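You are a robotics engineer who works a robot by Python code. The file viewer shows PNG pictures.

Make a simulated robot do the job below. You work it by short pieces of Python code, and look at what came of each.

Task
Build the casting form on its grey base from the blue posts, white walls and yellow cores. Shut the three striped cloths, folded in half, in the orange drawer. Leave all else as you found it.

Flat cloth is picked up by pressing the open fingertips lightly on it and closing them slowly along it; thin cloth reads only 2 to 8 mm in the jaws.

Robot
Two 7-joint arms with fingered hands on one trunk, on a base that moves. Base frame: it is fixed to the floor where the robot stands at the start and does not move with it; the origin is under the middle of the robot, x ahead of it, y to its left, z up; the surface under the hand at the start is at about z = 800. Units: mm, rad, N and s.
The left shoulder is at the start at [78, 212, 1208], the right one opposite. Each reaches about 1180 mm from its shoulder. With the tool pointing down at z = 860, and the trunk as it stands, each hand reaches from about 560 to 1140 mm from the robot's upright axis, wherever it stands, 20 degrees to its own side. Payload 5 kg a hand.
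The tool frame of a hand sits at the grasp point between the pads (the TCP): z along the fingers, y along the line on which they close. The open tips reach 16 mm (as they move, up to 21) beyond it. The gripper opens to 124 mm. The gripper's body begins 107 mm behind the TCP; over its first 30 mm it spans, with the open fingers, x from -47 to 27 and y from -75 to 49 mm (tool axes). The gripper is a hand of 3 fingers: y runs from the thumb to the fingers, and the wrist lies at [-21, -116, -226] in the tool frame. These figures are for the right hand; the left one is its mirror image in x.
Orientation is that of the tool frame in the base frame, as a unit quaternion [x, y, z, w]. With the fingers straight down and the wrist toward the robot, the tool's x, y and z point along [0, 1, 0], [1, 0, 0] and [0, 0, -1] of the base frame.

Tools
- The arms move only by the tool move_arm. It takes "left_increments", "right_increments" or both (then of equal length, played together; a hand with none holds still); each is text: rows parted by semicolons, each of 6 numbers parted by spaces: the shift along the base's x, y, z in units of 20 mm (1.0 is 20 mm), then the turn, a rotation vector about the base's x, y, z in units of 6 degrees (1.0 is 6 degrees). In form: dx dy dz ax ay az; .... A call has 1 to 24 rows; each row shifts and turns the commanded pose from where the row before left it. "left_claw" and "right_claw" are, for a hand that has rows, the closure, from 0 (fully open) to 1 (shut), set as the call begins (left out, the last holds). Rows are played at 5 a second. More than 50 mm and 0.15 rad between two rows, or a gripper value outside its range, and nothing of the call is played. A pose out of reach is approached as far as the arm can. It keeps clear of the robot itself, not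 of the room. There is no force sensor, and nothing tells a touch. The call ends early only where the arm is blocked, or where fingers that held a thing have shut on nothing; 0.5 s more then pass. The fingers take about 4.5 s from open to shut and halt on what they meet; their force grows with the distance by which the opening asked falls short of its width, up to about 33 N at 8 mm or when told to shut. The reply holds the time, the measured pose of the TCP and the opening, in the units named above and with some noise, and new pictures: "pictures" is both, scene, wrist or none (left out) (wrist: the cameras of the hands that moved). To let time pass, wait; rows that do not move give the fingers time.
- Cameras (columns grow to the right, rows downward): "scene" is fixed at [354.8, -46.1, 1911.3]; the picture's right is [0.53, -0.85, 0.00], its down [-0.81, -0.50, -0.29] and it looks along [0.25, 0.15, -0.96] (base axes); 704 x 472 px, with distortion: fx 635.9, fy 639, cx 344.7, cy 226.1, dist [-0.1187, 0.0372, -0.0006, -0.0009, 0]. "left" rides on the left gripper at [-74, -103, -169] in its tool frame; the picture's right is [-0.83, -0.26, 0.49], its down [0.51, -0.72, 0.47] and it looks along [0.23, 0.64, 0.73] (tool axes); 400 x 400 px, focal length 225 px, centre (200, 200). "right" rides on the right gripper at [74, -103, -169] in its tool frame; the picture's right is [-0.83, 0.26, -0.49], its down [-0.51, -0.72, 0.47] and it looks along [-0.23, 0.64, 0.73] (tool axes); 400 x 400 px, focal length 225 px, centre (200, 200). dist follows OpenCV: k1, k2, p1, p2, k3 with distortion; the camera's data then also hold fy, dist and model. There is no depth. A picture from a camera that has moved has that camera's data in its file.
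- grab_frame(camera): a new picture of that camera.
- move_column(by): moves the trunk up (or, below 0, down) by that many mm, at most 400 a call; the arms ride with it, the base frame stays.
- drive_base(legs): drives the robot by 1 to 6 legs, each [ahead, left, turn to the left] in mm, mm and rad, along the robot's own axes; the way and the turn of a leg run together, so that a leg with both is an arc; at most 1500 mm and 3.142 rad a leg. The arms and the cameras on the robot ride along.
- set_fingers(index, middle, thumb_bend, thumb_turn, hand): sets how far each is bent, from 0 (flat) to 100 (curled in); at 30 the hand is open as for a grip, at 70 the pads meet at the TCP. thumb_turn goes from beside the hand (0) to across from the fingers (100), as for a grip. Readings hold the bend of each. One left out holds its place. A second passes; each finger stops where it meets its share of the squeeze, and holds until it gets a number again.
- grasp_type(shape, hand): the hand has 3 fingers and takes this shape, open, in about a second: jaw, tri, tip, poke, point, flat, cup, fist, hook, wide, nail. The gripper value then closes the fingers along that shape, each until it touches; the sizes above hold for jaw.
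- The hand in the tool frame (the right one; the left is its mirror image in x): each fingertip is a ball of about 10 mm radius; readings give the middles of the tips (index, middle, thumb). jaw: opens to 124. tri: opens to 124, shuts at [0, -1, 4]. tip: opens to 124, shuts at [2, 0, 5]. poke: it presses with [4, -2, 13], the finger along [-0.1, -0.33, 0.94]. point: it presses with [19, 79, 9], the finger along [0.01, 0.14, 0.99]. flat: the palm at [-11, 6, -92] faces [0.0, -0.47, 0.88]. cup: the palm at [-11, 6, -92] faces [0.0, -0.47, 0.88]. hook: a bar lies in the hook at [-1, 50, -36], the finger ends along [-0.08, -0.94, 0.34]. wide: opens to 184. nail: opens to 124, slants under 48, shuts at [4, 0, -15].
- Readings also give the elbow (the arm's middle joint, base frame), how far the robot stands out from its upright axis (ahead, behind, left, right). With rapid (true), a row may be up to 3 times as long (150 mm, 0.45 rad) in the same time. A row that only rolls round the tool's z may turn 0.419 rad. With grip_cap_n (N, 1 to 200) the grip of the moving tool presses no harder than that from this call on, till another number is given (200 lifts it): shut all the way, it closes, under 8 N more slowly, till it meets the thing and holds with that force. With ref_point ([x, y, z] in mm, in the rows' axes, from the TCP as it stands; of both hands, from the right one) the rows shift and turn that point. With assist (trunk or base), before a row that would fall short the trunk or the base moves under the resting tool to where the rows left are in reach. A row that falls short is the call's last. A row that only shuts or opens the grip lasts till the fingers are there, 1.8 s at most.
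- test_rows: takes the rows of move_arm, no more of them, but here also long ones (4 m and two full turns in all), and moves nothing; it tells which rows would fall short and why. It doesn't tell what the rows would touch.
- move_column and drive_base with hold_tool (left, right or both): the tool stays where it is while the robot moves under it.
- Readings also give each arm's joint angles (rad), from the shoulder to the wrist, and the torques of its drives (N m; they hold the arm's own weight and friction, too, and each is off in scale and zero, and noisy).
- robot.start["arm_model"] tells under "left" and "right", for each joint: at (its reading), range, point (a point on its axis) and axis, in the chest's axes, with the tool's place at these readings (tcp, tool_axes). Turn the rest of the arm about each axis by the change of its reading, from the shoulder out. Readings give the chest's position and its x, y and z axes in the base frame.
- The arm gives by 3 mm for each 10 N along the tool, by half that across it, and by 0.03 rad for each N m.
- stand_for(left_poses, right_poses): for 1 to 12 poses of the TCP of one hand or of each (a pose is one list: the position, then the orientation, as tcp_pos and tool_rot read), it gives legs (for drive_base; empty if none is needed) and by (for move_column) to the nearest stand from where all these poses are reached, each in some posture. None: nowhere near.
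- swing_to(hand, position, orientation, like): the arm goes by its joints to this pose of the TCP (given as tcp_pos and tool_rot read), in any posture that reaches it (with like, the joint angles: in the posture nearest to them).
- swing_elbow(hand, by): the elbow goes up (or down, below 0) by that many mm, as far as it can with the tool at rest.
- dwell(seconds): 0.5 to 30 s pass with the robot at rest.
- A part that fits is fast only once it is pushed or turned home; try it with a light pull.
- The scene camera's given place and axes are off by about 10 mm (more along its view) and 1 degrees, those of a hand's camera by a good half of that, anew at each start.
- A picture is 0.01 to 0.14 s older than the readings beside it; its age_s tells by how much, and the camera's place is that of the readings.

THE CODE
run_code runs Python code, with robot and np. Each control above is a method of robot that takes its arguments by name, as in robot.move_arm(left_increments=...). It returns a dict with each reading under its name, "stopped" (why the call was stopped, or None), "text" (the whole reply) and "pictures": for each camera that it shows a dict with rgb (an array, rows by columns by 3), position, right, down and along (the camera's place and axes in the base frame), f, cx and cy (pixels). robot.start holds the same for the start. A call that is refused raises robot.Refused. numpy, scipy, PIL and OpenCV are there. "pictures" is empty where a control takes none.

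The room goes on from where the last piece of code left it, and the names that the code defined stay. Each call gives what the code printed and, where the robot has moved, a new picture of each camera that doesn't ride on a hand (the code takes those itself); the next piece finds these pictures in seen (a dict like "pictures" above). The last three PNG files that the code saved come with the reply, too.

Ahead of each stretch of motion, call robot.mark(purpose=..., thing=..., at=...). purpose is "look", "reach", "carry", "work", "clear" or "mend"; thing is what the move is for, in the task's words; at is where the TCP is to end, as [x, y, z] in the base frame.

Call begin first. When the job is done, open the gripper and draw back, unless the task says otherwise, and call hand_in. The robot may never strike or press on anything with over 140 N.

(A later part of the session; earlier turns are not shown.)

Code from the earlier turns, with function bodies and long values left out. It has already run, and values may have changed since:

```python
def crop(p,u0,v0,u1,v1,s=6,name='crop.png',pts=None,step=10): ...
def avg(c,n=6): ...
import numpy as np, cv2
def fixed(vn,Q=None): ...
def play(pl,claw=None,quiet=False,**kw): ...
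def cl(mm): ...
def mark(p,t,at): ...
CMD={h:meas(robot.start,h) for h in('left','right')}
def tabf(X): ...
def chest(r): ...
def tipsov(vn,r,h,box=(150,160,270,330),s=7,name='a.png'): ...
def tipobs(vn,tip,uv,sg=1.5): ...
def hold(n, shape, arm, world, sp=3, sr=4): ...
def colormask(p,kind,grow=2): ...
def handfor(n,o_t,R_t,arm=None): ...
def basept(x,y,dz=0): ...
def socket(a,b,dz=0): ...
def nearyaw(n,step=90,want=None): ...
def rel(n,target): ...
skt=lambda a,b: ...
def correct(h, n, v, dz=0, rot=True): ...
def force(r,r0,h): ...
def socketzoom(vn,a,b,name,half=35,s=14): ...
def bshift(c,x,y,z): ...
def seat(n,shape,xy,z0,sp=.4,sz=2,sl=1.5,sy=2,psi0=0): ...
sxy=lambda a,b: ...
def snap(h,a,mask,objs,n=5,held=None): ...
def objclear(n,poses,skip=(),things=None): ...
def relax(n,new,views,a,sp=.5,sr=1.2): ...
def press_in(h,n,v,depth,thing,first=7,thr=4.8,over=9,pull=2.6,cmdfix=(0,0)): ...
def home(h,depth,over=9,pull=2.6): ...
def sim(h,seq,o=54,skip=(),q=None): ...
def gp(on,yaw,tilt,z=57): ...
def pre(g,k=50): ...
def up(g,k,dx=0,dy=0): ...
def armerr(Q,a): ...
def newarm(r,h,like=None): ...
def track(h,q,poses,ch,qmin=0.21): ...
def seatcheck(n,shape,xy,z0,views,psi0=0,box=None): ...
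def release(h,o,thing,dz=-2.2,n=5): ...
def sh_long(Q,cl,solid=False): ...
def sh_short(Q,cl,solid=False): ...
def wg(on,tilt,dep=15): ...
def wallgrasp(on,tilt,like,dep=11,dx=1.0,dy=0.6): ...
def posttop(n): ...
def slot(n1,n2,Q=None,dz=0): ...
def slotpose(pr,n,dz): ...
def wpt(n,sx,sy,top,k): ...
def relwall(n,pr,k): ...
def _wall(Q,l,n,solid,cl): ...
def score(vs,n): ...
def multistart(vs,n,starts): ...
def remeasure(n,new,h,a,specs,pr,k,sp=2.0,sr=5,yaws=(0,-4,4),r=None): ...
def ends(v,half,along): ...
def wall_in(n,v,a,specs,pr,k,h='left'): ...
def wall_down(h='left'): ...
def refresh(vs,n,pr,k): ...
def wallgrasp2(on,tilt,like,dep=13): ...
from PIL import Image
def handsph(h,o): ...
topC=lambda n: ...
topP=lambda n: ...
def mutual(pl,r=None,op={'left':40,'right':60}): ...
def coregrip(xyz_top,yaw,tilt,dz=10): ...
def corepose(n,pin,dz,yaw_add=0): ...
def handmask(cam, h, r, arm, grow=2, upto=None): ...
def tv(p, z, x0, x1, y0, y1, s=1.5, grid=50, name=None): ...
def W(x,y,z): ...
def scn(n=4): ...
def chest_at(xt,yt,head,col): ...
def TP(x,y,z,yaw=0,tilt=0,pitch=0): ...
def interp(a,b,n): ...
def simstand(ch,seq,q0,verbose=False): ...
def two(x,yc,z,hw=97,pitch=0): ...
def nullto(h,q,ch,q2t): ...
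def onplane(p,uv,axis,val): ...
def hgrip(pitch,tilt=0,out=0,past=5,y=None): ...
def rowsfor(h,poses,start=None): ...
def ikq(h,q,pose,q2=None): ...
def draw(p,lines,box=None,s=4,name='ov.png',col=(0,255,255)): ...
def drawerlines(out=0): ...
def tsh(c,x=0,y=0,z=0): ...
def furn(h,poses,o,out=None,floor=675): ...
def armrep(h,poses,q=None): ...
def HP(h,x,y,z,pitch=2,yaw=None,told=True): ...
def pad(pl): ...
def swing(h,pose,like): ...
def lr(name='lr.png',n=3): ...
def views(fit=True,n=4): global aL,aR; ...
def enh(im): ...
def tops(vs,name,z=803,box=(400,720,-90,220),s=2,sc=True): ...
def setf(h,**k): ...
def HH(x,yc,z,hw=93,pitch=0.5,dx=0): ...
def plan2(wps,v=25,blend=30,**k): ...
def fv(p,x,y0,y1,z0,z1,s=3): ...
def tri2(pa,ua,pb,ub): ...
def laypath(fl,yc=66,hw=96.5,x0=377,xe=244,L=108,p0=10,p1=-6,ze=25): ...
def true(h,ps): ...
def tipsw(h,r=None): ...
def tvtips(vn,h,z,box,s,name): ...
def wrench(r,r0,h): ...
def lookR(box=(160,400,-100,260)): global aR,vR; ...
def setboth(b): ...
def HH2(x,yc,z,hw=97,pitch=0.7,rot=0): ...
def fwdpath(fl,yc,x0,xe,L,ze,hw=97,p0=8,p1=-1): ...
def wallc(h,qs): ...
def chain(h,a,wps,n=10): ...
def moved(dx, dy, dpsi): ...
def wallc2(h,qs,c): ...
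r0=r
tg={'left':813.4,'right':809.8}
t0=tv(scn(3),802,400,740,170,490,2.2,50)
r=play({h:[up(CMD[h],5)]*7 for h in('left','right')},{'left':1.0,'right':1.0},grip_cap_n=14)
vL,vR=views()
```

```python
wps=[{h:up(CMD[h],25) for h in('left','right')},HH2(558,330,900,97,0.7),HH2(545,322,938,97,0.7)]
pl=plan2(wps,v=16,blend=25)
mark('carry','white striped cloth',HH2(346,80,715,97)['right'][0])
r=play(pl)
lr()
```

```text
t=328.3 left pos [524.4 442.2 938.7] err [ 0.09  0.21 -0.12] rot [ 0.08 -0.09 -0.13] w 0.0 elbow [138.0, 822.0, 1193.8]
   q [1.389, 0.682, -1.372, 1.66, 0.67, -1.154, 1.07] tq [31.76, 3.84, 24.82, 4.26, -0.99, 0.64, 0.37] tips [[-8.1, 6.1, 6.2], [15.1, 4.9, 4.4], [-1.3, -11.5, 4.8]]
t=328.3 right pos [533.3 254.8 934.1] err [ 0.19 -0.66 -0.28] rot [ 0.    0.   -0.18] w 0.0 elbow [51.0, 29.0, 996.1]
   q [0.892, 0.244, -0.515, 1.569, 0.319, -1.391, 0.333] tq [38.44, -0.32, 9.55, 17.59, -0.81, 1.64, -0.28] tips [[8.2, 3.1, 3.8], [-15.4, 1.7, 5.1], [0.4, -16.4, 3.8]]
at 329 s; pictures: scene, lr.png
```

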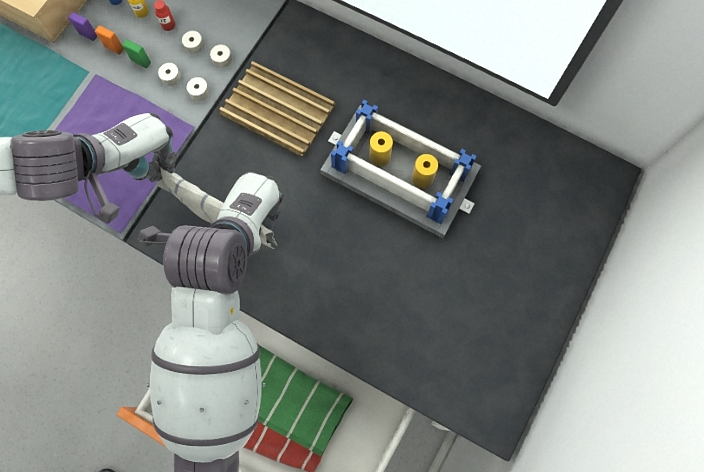

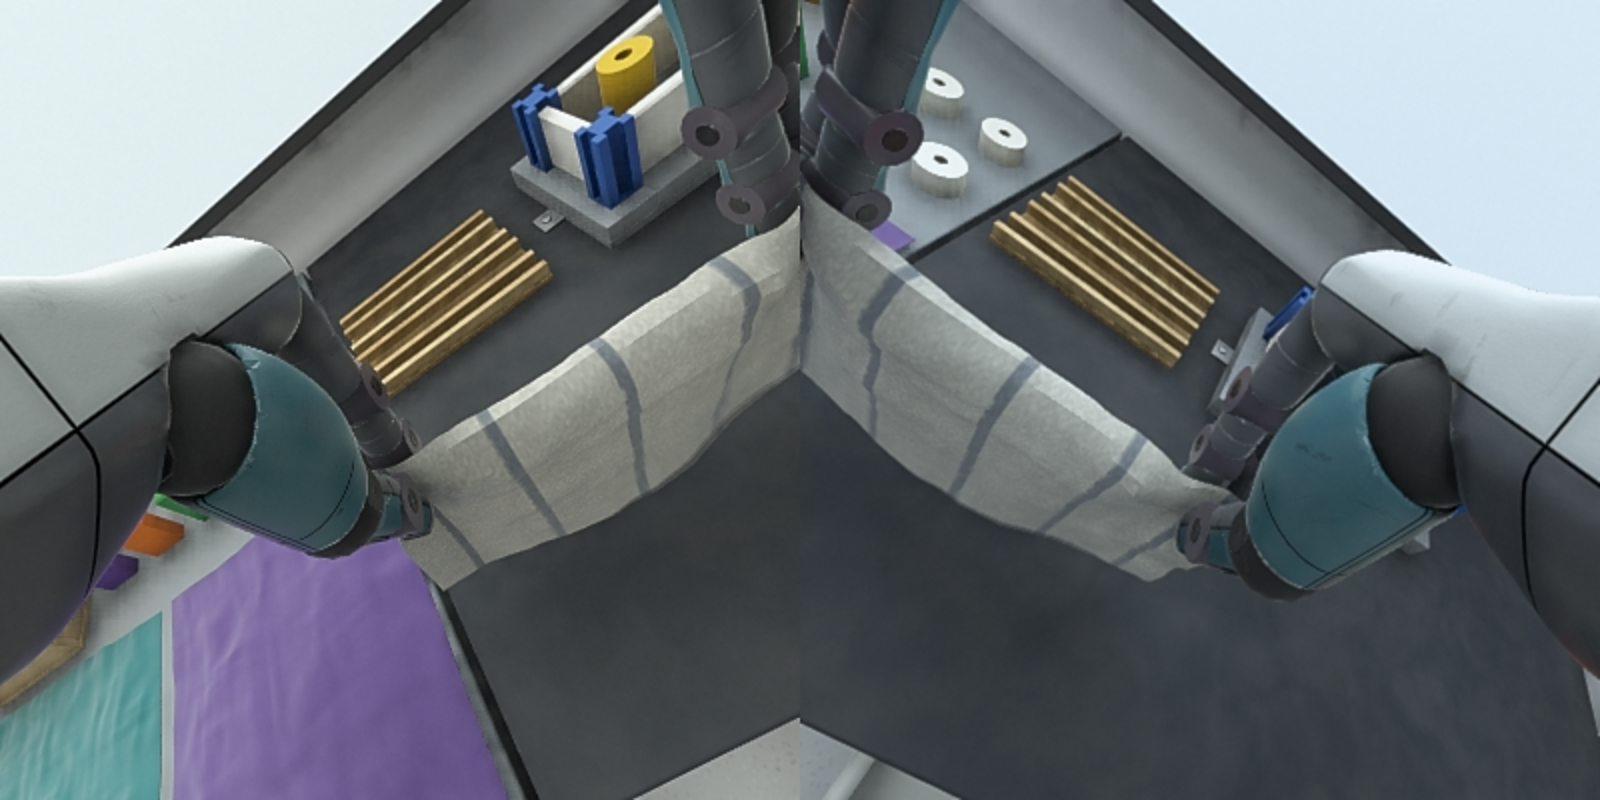

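```python
vL,vR=views()
for u,v in [((562,535),(75,435)),((645,493),(155,495)),((714,425),(243,532)),((483,412),(112,262)),((598,341),(233,362)),((718,257),(343,436))]:
    o=tri2(fixed(vL),np.array(u)/2-.25,fixed(vR),np.array(v)/2-.25); print(tabf(o[0]).round(1),o[1])
crop(fixed(vL),190,90,400,310,s=4,name='c0.png',step=20)
crop(fixed(vR),0,90,230,310,s=4,name='c1.png',step=20)
crop(scn(6),120,130,320,270,s=6,name='c2.png',step=20)
```

```text
[541.7 347.5 834.5] 0.7
[536.6 297.  828.2] 0.3
[543.2 244.9 829.5] 2.8
[550.3 338.9 966.5] 2.4
[550.3 289.9 956.6] 0.6
[549.7 240.  954.5] 1.1
at 329 s; pictures: c0.png, c1.png, c2.png
```

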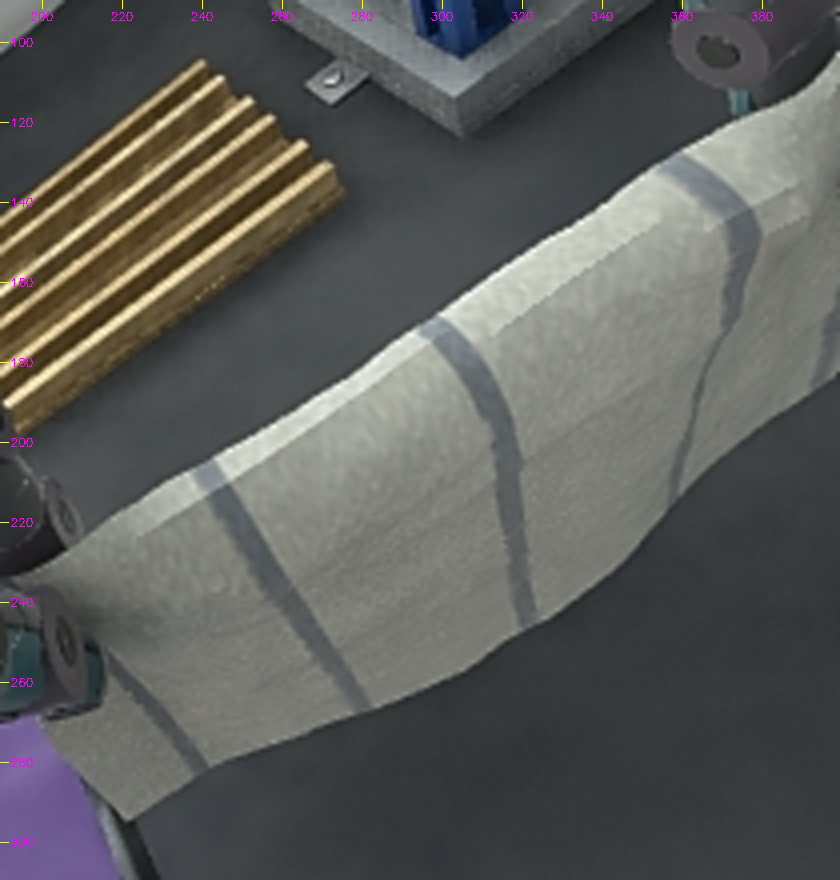

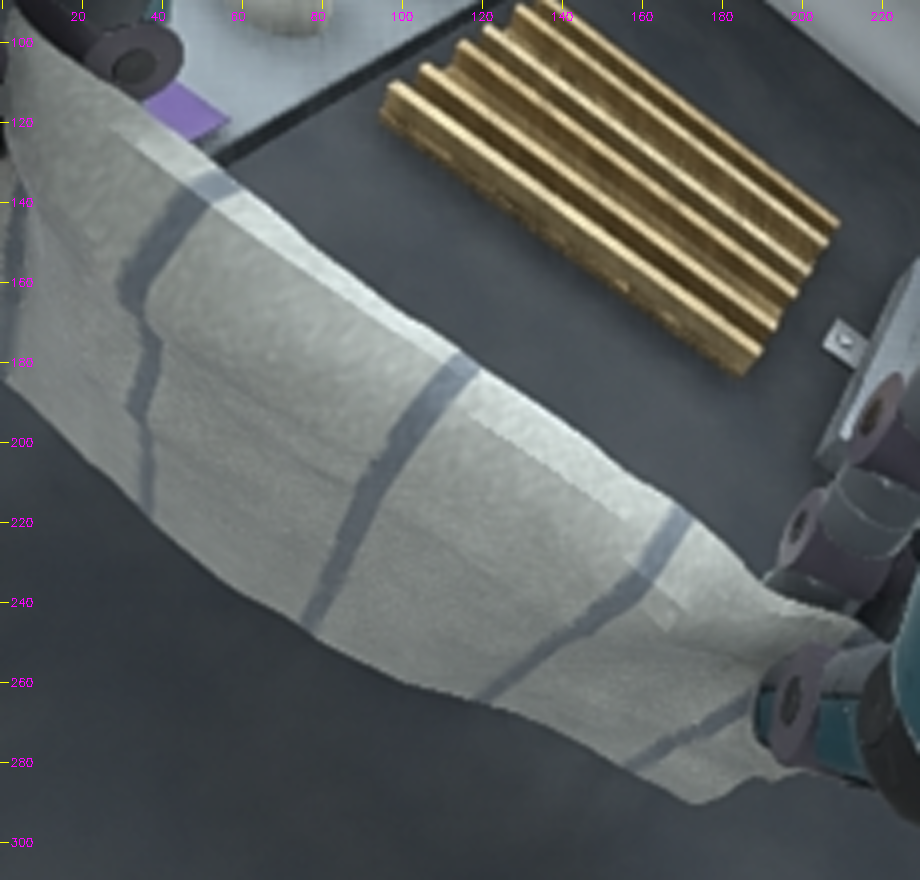

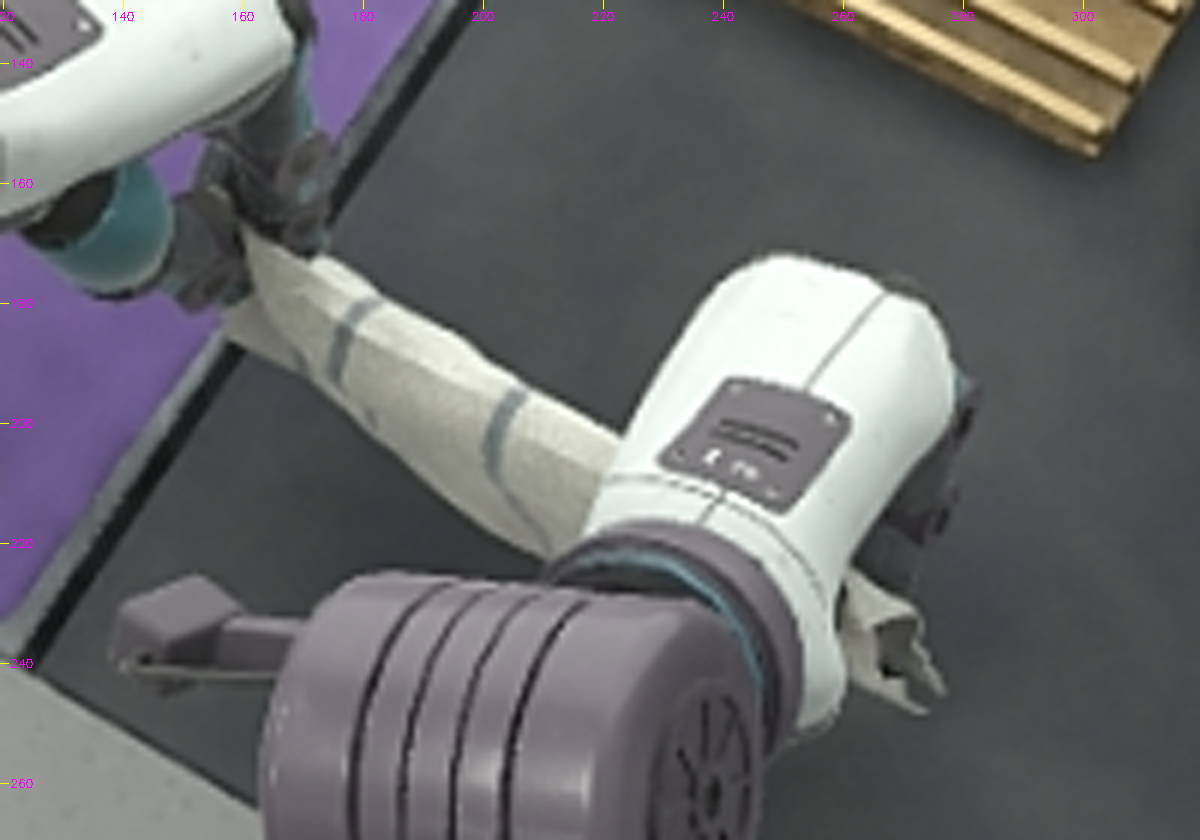

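```python
FP=fwdpath(687,80,221,343,109,25)
wps=[HH2(400,205,940,97,2),HH2(262,95,925,97,6),HH2(223,80,850,97,8),FP[0]]
pl=plan2(wps,v=27,blend=50)
Q={}
for h in pl:
    print(h,furn(h,true(h,pl[h]),5)); Q[h]=armrep(h,pl[h])
print(len(pl['left']),mutual(pl,op={'left':5,'right':5}))
print(np.array([tabf(p_[0]) for p_ in pl['left']]).round())
sv=dict(CMD)
for h in pl: CMD[h]=pl[h][-1]
pl2=plan2(FP[1:],v=14,blend=8)
CMD.update(sv)
for h in pl:
    print(h,furn(h,true(h,pl2[h]),5,floor=690),furn(h,true(h,pl2[h][-1:]),26,floor=690)); armrep(h,pl2[h],Q[h])
print(len(pl2['left']))
t=robot.test_rows(left_increments=rowsfor('left',pl['left']),right_increments=rowsfor('right',pl['right'])); print(t['text'][:600])
```

```text
left {'front': 37}
left wall 477 drawer 172 table 289 qlim 28 maxstep 0.05 ik 0 q [ 1.12  0.29 -1.7   1.96  0.05 -1.65  1.68] elbow [ 160.  645. 1048.]
right {'front': 37}
right wall 80 drawer 163 table 244 qlim 29 maxstep 0.09 ik 0 q [-0.08  0.69 -0.01  2.12  0.51 -0.91  0.19] elbow [-356. -141.  987.]
20 [23, 23, 24, 24, 24, 24, 24, 24, 25, 25, 25, 26, 26, 26, 27, 27, 27, 28, 28, 28]
[[536. 408. 939.]
 [518. 393. 939.]
 [498. 376. 939.]
 [477. 360. 940.]
 [457. 344. 940.]
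 [436. 327. 940.]
 [416. 311. 940.]
 [396. 294. 939.]
 [375. 278. 938.]
 [355. 262. 936.]
 [334. 245. 934.]
 [314. 229. 931.]
 [294. 213. 929.]
 [274. 198. 921.]
 [256. 187. 906.]
 [242. 180. 885.]
 [231. 176. 862.]
 [224. 174. 837.]
 [222. 173. 817.]
 [222. 173. 807.]]
left {'top': 16, 'front': 38, 'floor': 7} {'top': 14, 'floor': 7}
left wall 474 drawer 109 table 167 qlim 37 maxstep 0.04 ik 0 q [ 1.14  0.26 -1.63  1.56  0.26 -1.28  1.54] elbow [ 168.  630. 1055.]
right {'top': 16, 'front': 38, 'floor': 7} {'top': 14, 'floor': 7}
right wall 106 drawer 84 table 165 qlim 40 maxstep 0.04 ik 0 q [ 0.31  0.58 -0.24  1.69  0.53 -0.98  0.09] elbow [-206. -106.  948.]
13
every row is in reach
left fingertips at the last pose, as now bent (base frame): [[219.0, 174.0, 802.0], [219.0, 198.0, 804.0], [202.0, 183.0, 800.0]]
right fingertips at the last pose, as now bent (base frame): [[224.0, 6.0, 799.0], [227.0, -17.0, 798.0], [205.0, -5.0, 797.0]]
at 329 s; pictures: scene
```

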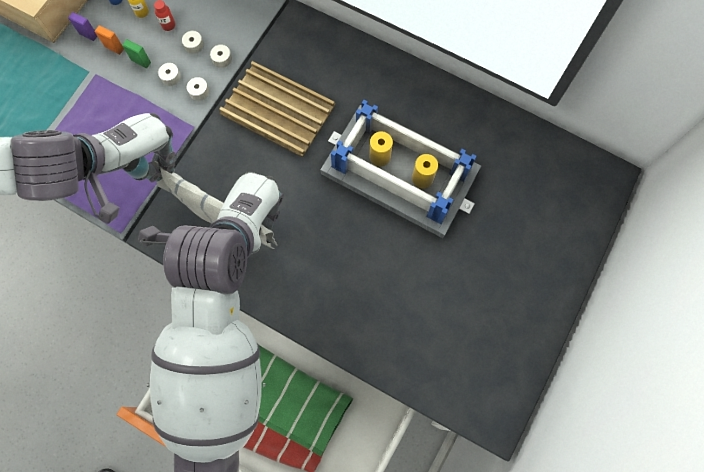

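```python
r=play(pl)
print(tabf(r['right_elbow']))
lr()
```

```text
t=333.3 left pos [212.4 183.5 807.2] err [-0.39 -0.63  0.38] rot [0.06 0.15 0.1 ] w 0.0 elbow [126.9, 652.0, 1048.1]
   q [1.122, 0.291, -1.696, 1.963, 0.056, -1.649, 1.686] tq [21.86, -2.94, 18.36, 8.02, -1.43, 0.06, 0.47] tips [[-8.1, 6.1, 6.2], [15.1, 4.9, 4.4], [-1.3, -11.5, 4.8]]
t=333.3 right pos [221.4  -2.7 802.3] err [-0.19 -0.29 -0.08] rot [ 0.09  0.15 -0.13] w 0.0 elbow [-346.1, -164.1, 990.9]
   q [-0.077, 0.702, -0.017, 2.122, 0.511, -0.902, 0.213] tq [6.95, 11.99, 11.36, 17.1, -0.64, 1.93, -0.22] tips [[8.2, 3.1, 3.8], [-15.4, 1.7, 5.1], [0.4, -16.4, 3.8]]
[-353.86 -146.63  990.9 ]
at 334 s; pictures: scene, lr.png
```

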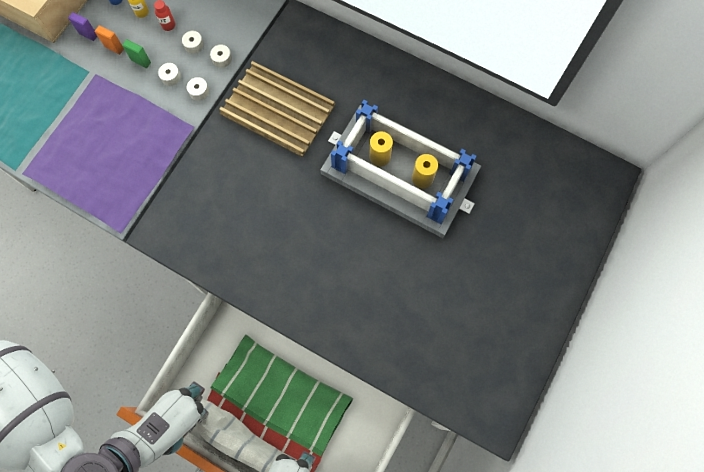

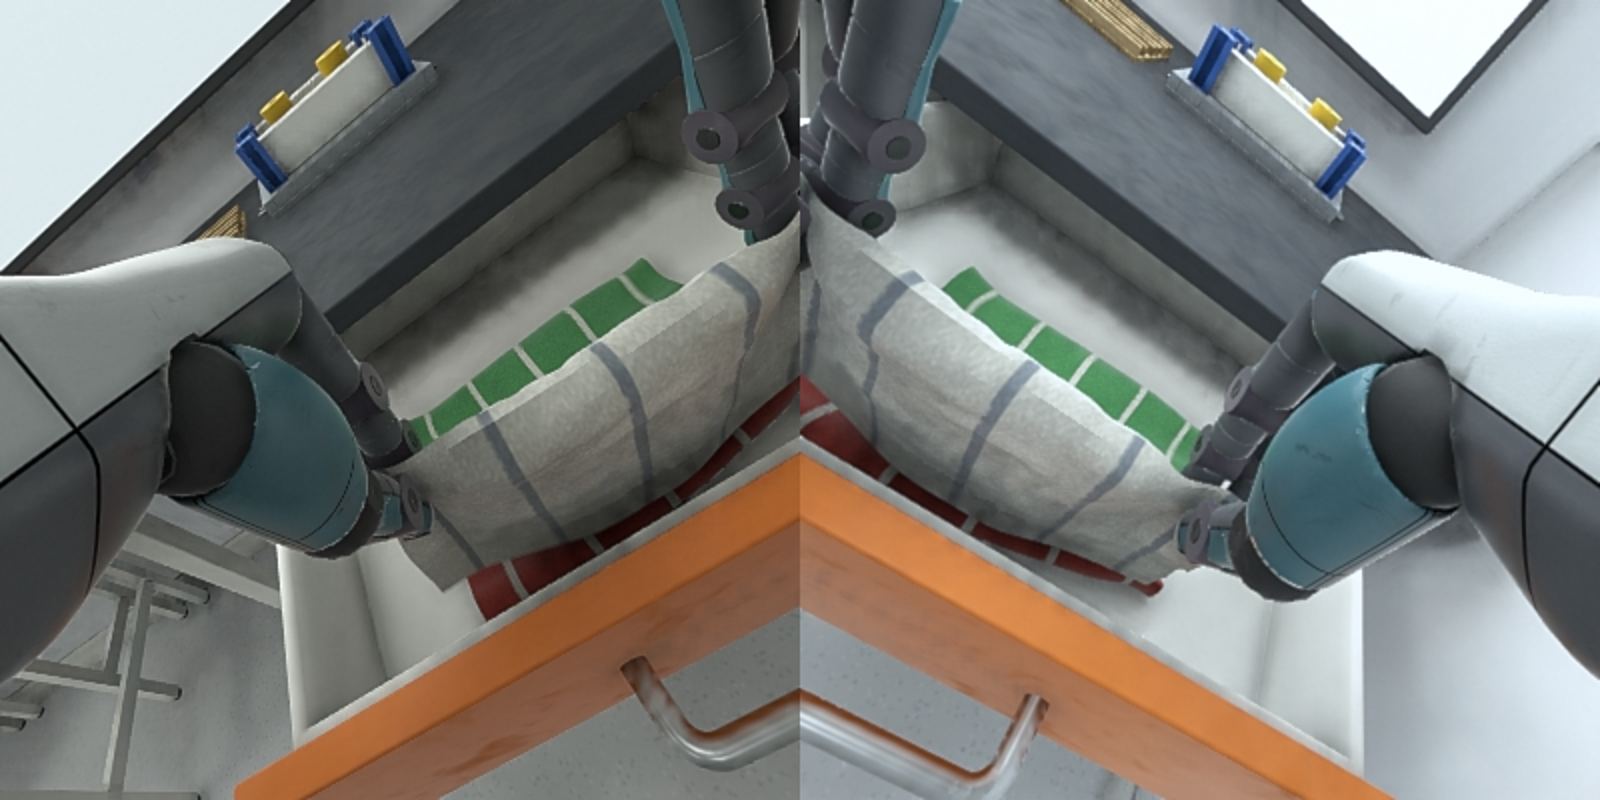

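```python
vL,vR=views()
for u,v in [((566,542),(75,443)),((648,505),(155,506)),((725,440),(243,535))]:
    o=tri2(fixed(vL),np.array(u)/2-.25,fixed(vR),np.array(v)/2-.25); print(tabf(o[0]).round(1),o[1])
crop(fixed(vL),190,130,400,330,s=4,name='c0.png',step=20)
crop(fixed(vR),0,130,230,330,s=4,name='c1.png',step=20)
```

```text
[213.4 119.8 703.8] 2.2
[213.1  70.4 684.5] 1.4
[212.5  20.5 702.6] 4.0
at 334 s; pictures: c0.png, c1.png
```

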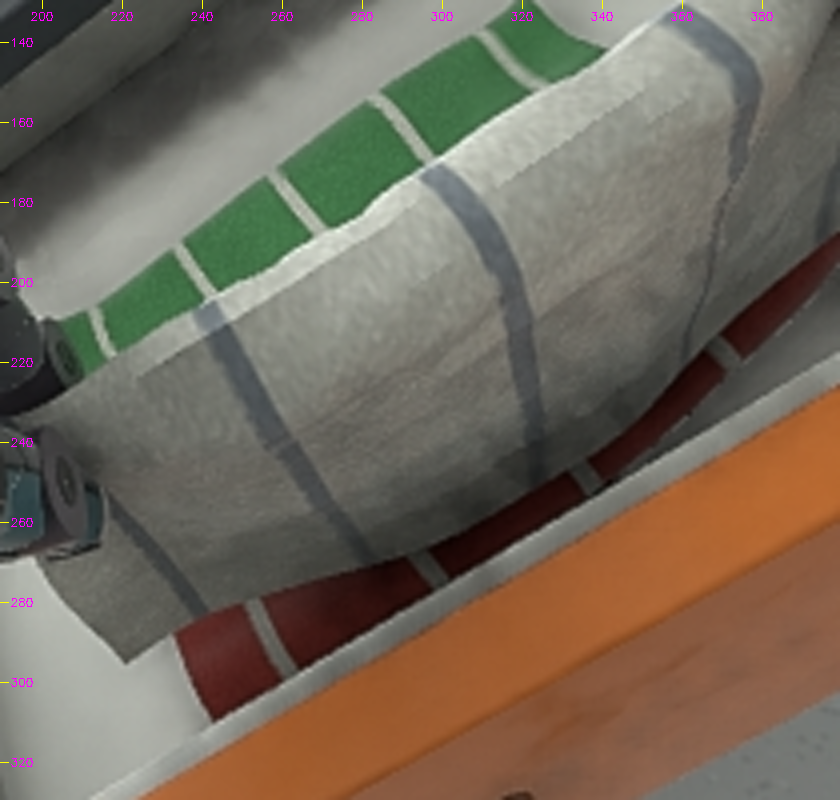

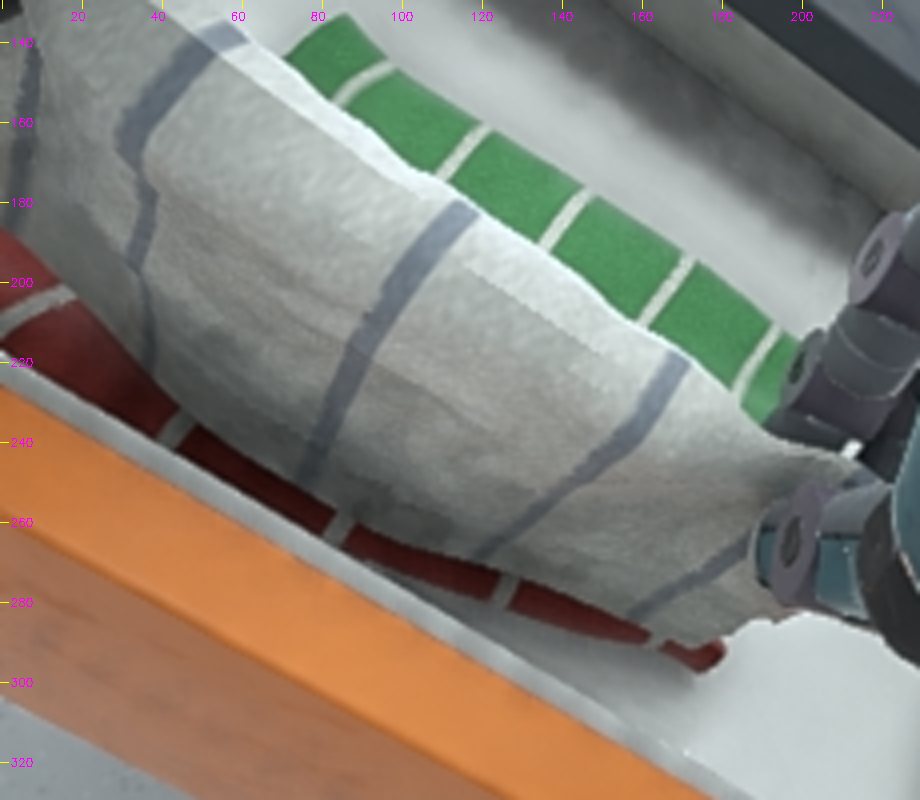

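```python
pts=[(243,687+114,6.5),(264,687+100,5),(287,687+82,3.5),(309,687+62,2),(329,687+40,0),(343,687+25,-1)]
FP2=[HH2(x,80,z,97,p_) for x,z,p_ in pts]
pl2=plan2(FP2,v=14,blend=8)
for h in pl2: print(h,furn(h,true(h,pl2[h]),5,floor=690))
r=play(pl2)
lr()
vL,vR=views()
tops([vL,vR],'t.png',z=692,box=(160,430,-110,270),s=1.6)
```

```text
left {'top': 16, 'front': 40, 'floor': 7}
right {'top': 16, 'front': 40, 'floor': 7}
t=336.7 left pos [334.4 189.5 712.7] err [-0.24 -0.71 -0.12] rot [-0.06 -0.08  0.03] w 0.0 elbow [134.9, 638.0, 1054.0]
   q [1.138, 0.262, -1.627, 1.56, 0.258, -1.279, 1.539] tq [26.85, -2.76, 19.71, 7.08, -1.18, 0.11, 0.42] tips [[-8.1, 6.1, 6.2], [15.1, 4.9, 4.4], [-1.3, -11.5, 4.8]]
t=336.7 right pos [343.6   3.3 708.6] err [ 0.16 -0.38  0.22] rot [ 0.23 -0.3  -0.02] w 0.0 elbow [-199.9, -122.1, 952.0]
   q [0.316, 0.593, -0.26, 1.691, 0.536, -0.967, 0.106] tq [18.89, 11.07, 11.08, 17.87, -0.43, 1.94, -0.32] tips [[8.2, 3.1, 3.8], [-15.4, 1.7, 5.1], [0.4, -16.4, 3.8]]
at 337 s; pictures: scene, lr.png, t.png
```

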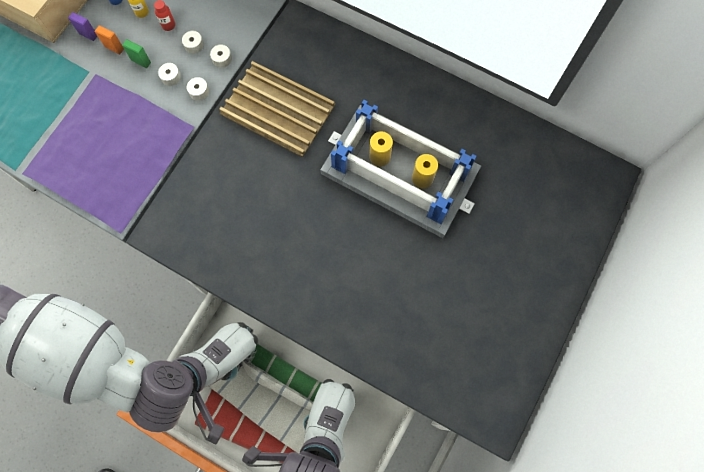

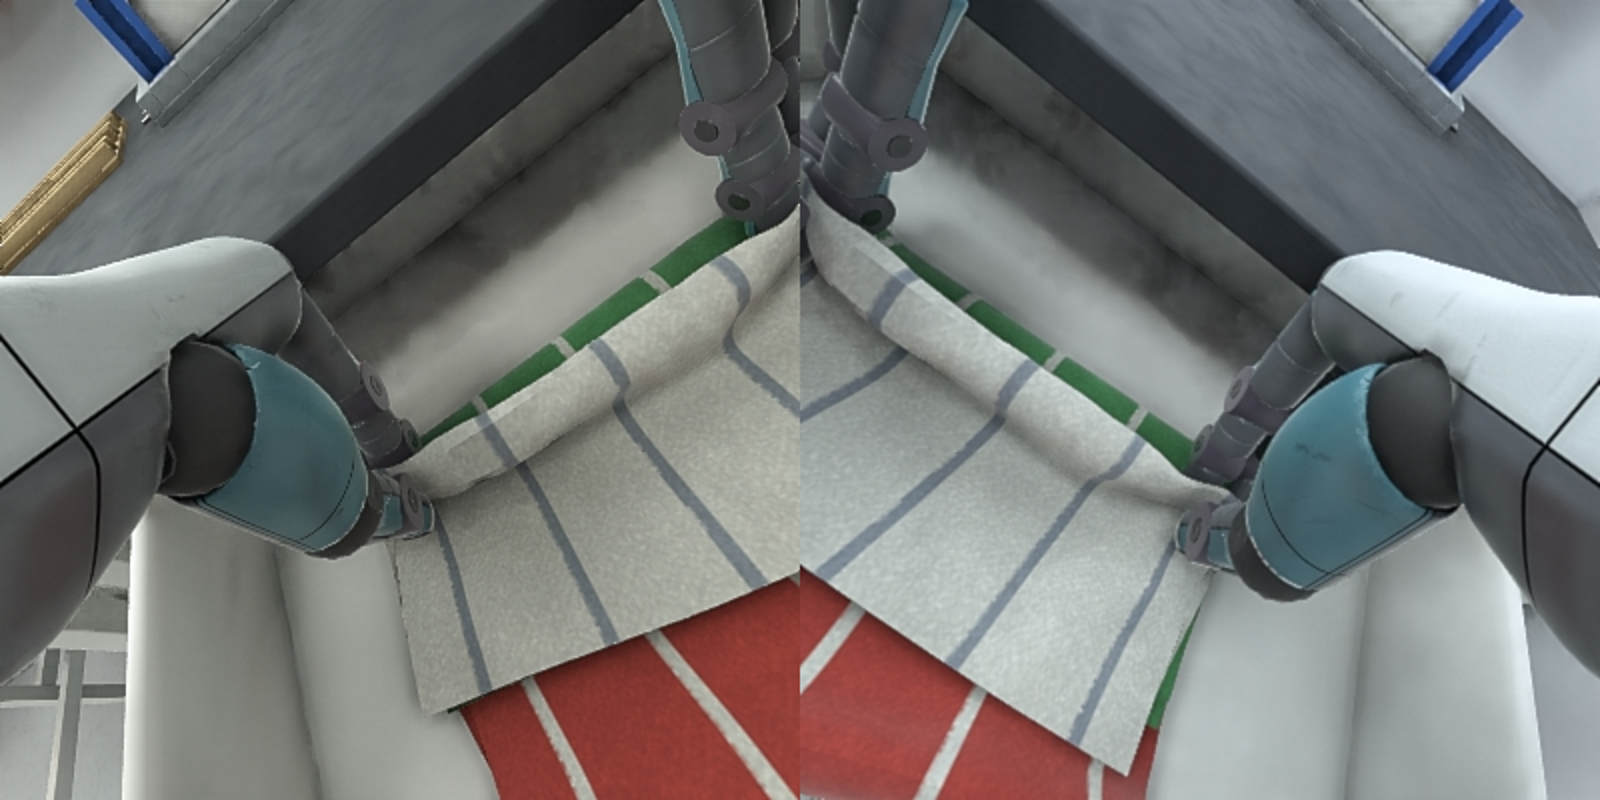

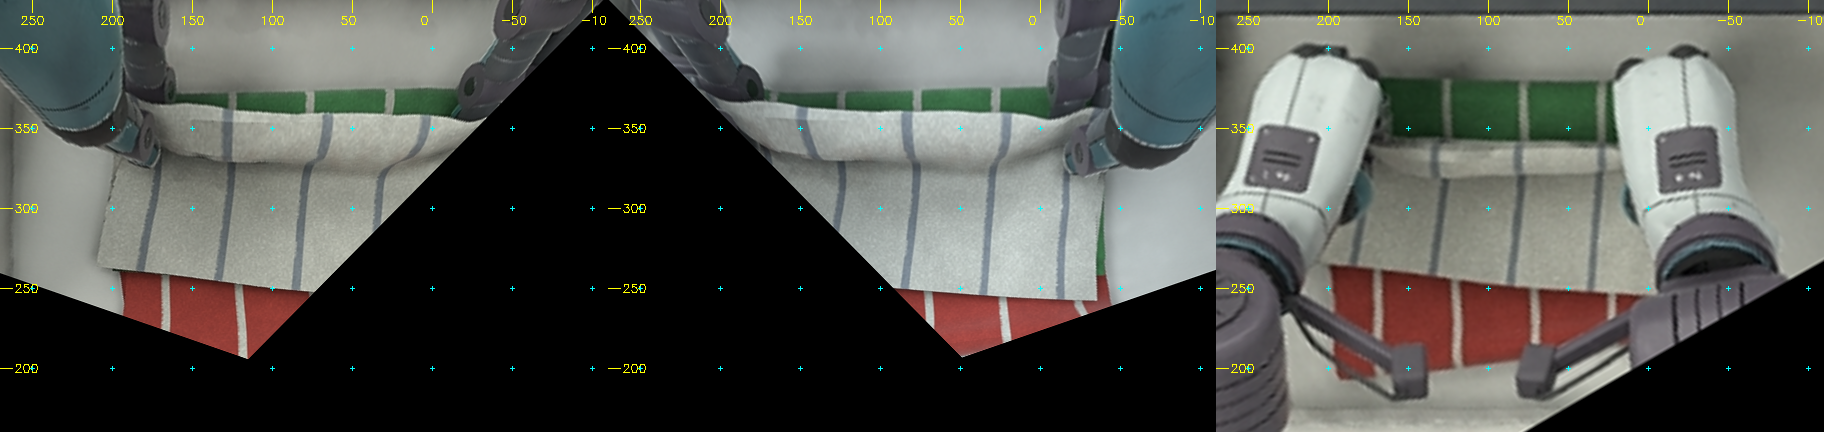

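```python
pL=avg('left',8); pR=avg('right',8)
def zoom(p,box,s,g=1.0):
    im=p['rgb'][box[1]:box[3],box[0]:box[2]].astype(np.float32)
    im=255*(np.clip(im/255,0,1)**g)
    return cv2.resize(im,None,fx=s,fy=s,interpolation=cv2.INTER_CUBIC).clip(0,255).astype(np.uint8)
Image.fromarray(np.hstack([zoom(pL,(180,250,300,380),7,.8),zoom(pR,(110,270,230,400),7,.8)])).save('z.png')
Image.fromarray(zoom(scn(8),(185,330,345,465),7)).save('z2.png')
```

```text
at 337 s; pictures: z.png, z2.png
```

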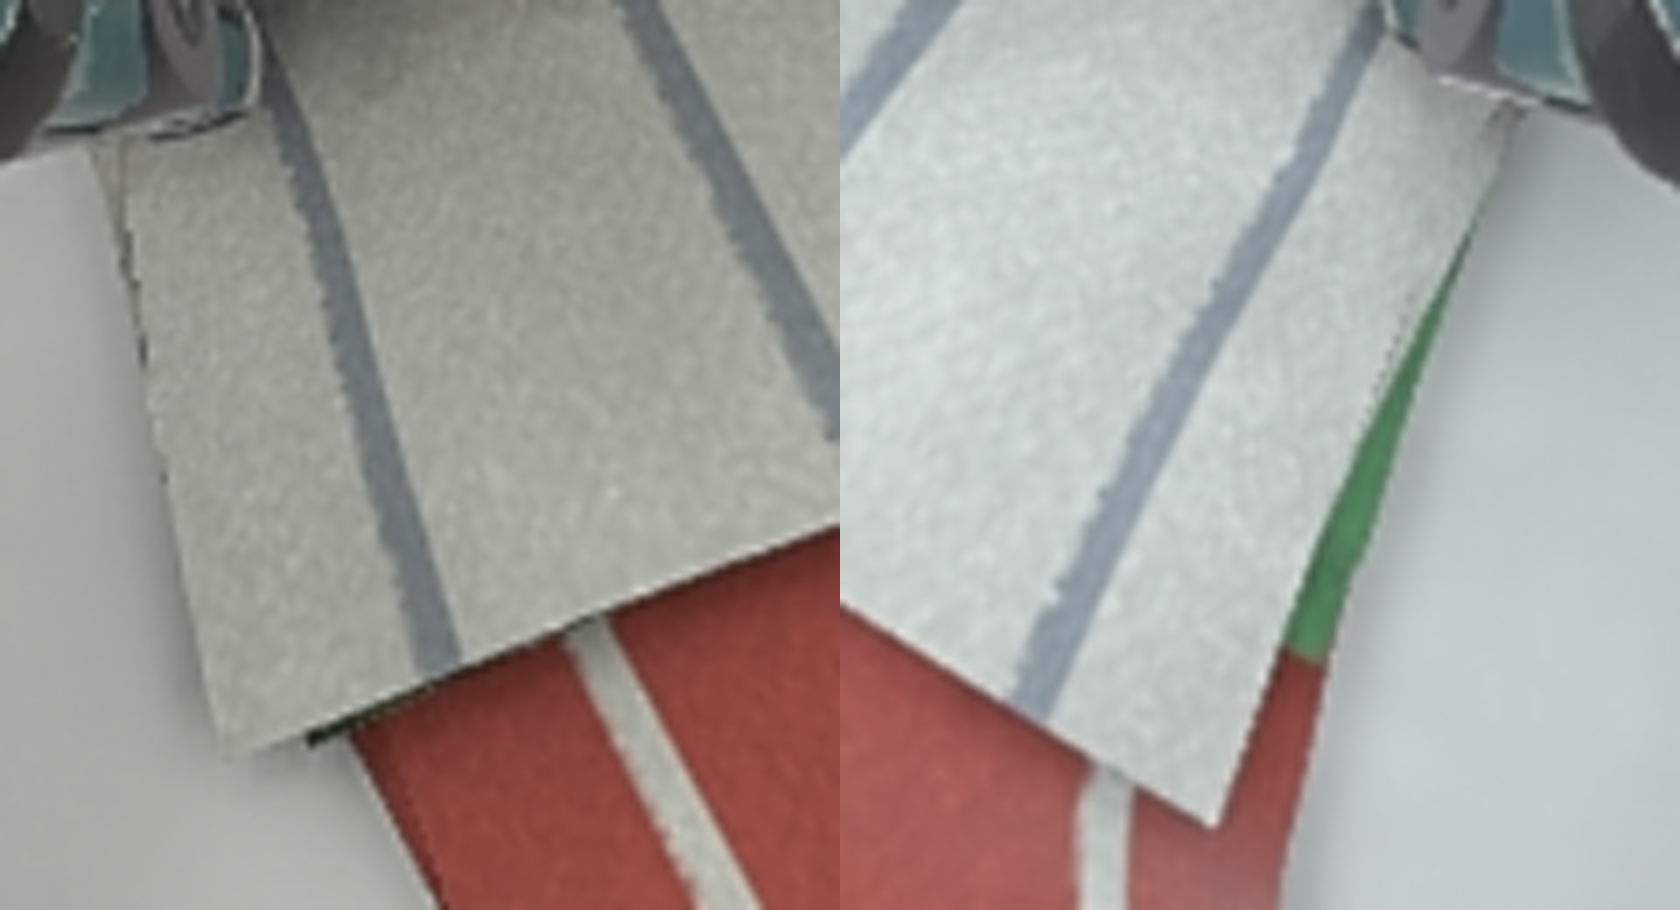

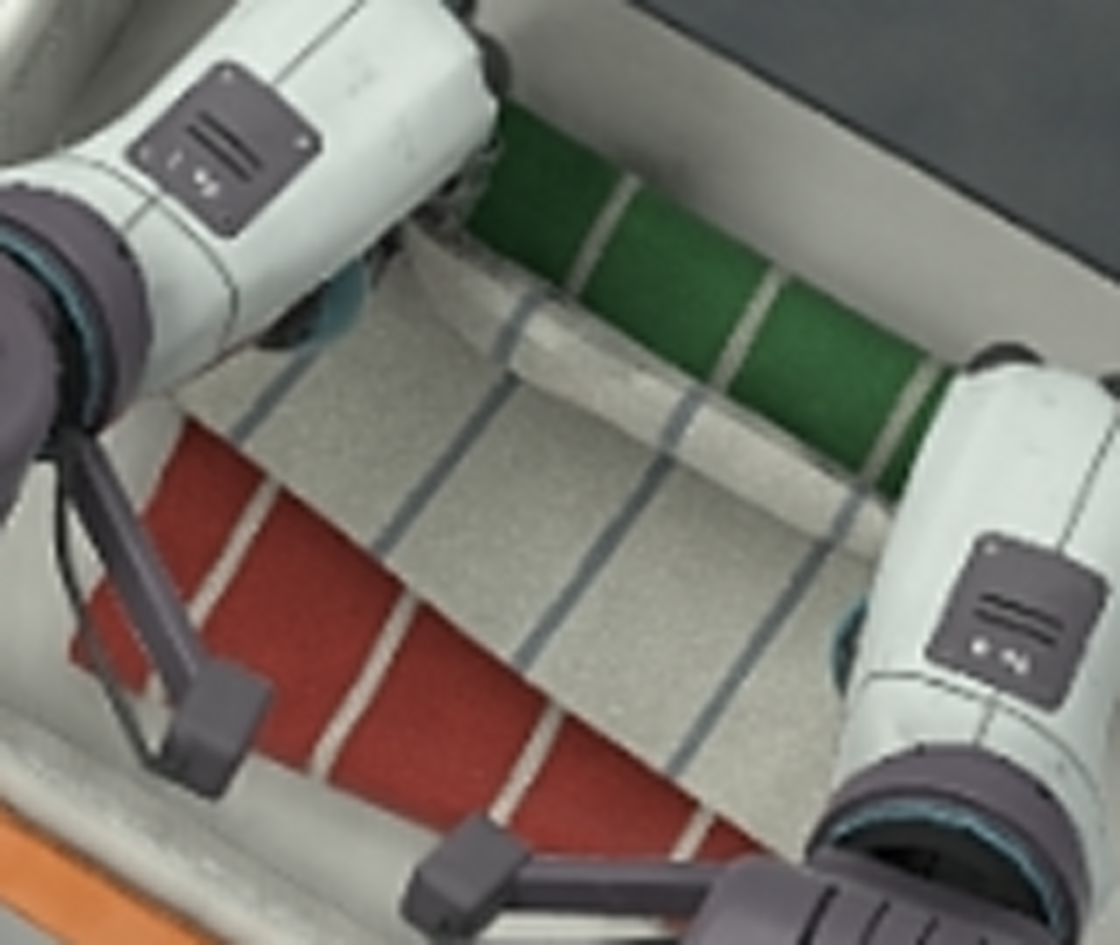

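```python
seq=[(344,712,0),(346,712.3,1.5),(348.5,712.6,3),(351,713,4.5),(353.5,714,6),(358,717,9),(364,722,13),(368,731,16.5),(369,746,18.5),(364,768,18.5),(353,796,16),(340,822,13),(330,840,10)]
pl={h:[HH2(x,80,z,97,p_)[h] for x,z,p_ in seq] for h in('left','right')}
for h in pl:
    print(h,[furn(h,true(h,[p_]),o,floor=690).get('top') for p_,o in zip(pl[h],[5,10,15,20,26]+[28]*9)]); armrep(h,pl[h])
print(mutual(pl,op={'left':28,'right':28}))
for p_ in true('left',pl['left']):
    print(tabf(p_[0]+p_[1]@np.array([0,-24,3])).round(),tabf(p_[0]+p_[1]@np.array([0,24,5])).round())
```

```text
left [17, 16, 14, 12, 10, 7, 2, 1, 2, 8, 22, 44, None]
left wall 474 drawer 74 table 168 qlim 49 maxstep 0.08 ik 0 q [ 1.2   0.32 -1.6   1.85  0.13 -1.51  1.58] elbow [ 184.  653. 1082.]
right [17, 16, 14, 12, 10, 7, 2, 1, 2, 8, 22, 44, None]
right wall 106 drawer 70 table 166 qlim 53 maxstep 0.11 ik 0 q [ 0.21  0.67 -0.12  1.98  0.54 -0.97  0.18] elbow [-249. -141.  970.]
[23, 24, 25, 26, 26, 28, 30, 32, 33, 33, 32, 30, 29]
[320. 180. 709.] [368. 174. 707.]
[322. 179. 709.] [370. 174. 708.]
[325. 179. 708.] [373. 174. 709.]
[327. 179. 708.] [375. 174. 710.]
[330. 179. 709.] [378. 174. 712.]
[335. 179. 710.] [382. 174. 716.]
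[341. 179. 714.] [388. 174. 723.]
[346. 179. 721.] [392. 174. 733.]
[347. 179. 736.] [393. 174. 749.]
[342. 179. 758.] [388. 174. 771.]
[331. 179. 787.] [377. 174. 798.]
[317. 179. 814.] [364. 174. 823.]
[307. 179. 833.] [354. 174. 839.]
at 337 s; pictures: none, as the robot has not moved
```

```python
for z in (713,718,725,735,750,770):
    s=f'z {z}: '
    for p_ in (0,5,10,15,20,25,30):
        x=340
        while furn('right',[HP('right',x+1,-17,z,p_,told=False)],26,floor=600).get('top',99)>=9: x+=1
        g=HP('right',x,-17,z,p_,told=False); t=tabf(g[0]+g[1]@np.array([0,-23,3]))
        s+=f' p{p_}: x{x} th({t[0]:.0f},{t[2]:.0f})'
    print(s)
```

```text
z 713:  p0: x349 th(326,710) p5: x354 th(331,708) p10: x359 th(337,706) p15: x361 th(340,704) p20: x365 th(345,702) p25: x369 th(350,701) p30: x374 th(356,699)
z 718:  p0: x348 th(325,715) p5: x353 th(330,713) p10: x356 th(334,711) p15: x359 th(338,709) p20: x364 th(344,707) p25: x369 th(350,706) p30: x374 th(356,704)
z 725:  p0: x348 th(325,722) p5: x351 th(328,720) p10: x355 th(333,718) p15: x359 th(338,716) p20: x364 th(344,714) p25: x368 th(349,713) p30: x372 th(354,711)
z 735:  p0: x347 th(324,732) p5: x350 th(327,730) p10: x355 th(333,728) p15: x359 th(338,726) p20: x364 th(344,724) p25: x368 th(349,723) p30: x371 th(353,721)
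z 750:  p0: x347 th(324,747) p5: x350 th(327,745) p10: x355 th(333,743) p15: x359 th(338,741) p20: x364 th(344,739) p25: x367 th(348,738) p30: x369 th(351,736)
z 770:  p0: x350 th(327,767) p5: x354 th(331,765) p10: x358 th(336,763) p15: x361 th(340,761) p20: x364 th(344,759) p25: x367 th(348,758) p30: x369 th(351,756)
at 337 s; pictures: none, as the robot has not moved
```

```python
seq=[(344,712,0),(346,712.5,2),(348.5,713,4),(351,714,6.5),(353.5,715.5,9),(356.5,719,12.5),(359.5,724,16),(362.5,733,19),(363,748,20),(359,770,19),(349,796,16),(335,820,13),(324,834,11),(320,838,10)]
pl={h:[HH2(x,80,z,97,p_)[h] for x,z,p_ in seq] for h in('left','right')}
cs=[furn(h,true(h,pl[h]),28,floor=690) for h in pl]; print(cs)
assert min(c['top'] for c in cs)>=7
mark('clear','white striped cloth',pl['right'][-1][0])
r=play(pl,{'left':cl(26),'right':cl(26)})
lr()
vL,vR=views()
tops([vL,vR],'t.png',z=692,box=(160,430,-110,270),s=1.6)
```

```text
[{'top': 9, 'floor': 7}, {'top': 9, 'floor': 7}]
t=339.9 left pos [311.8 188.5 838.4] err [ 0.13 -0.56 -0.42] rot [-0.28 -0.03 -0.1 ] w 25.1 elbow [148.8, 661.8, 1079.0]
   q [1.197, 0.314, -1.607, 1.861, 0.117, -1.524, 1.595] tq [25.77, -2.71, 20.23, 7.09, -1.49, 0.05, 0.43] tips [[-8.1, 23.1, 5.3], [15.7, 23.7, 5.0], [-0.8, -24.4, 3.6]]
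t=339.9 right pos [319.7   2.3 834.4] err [-0.77 -0.23  0.02] rot [ 0.2  -0.04 -0.2 ] w 25.4 elbow [-252.8, -155.0, 971.1]
   q [0.18, 0.674, -0.108, 2.0, 0.539, -0.965, 0.19] tq [16.23, 13.26, 11.99, 16.7, -0.53, 2.08, -0.16] tips [[8.5, 23.0, 5.2], [-16.7, 22.4, 5.2], [0.4, -24.6, 3.6]]
at 340 s; pictures: scene, lr.png, t.png
```

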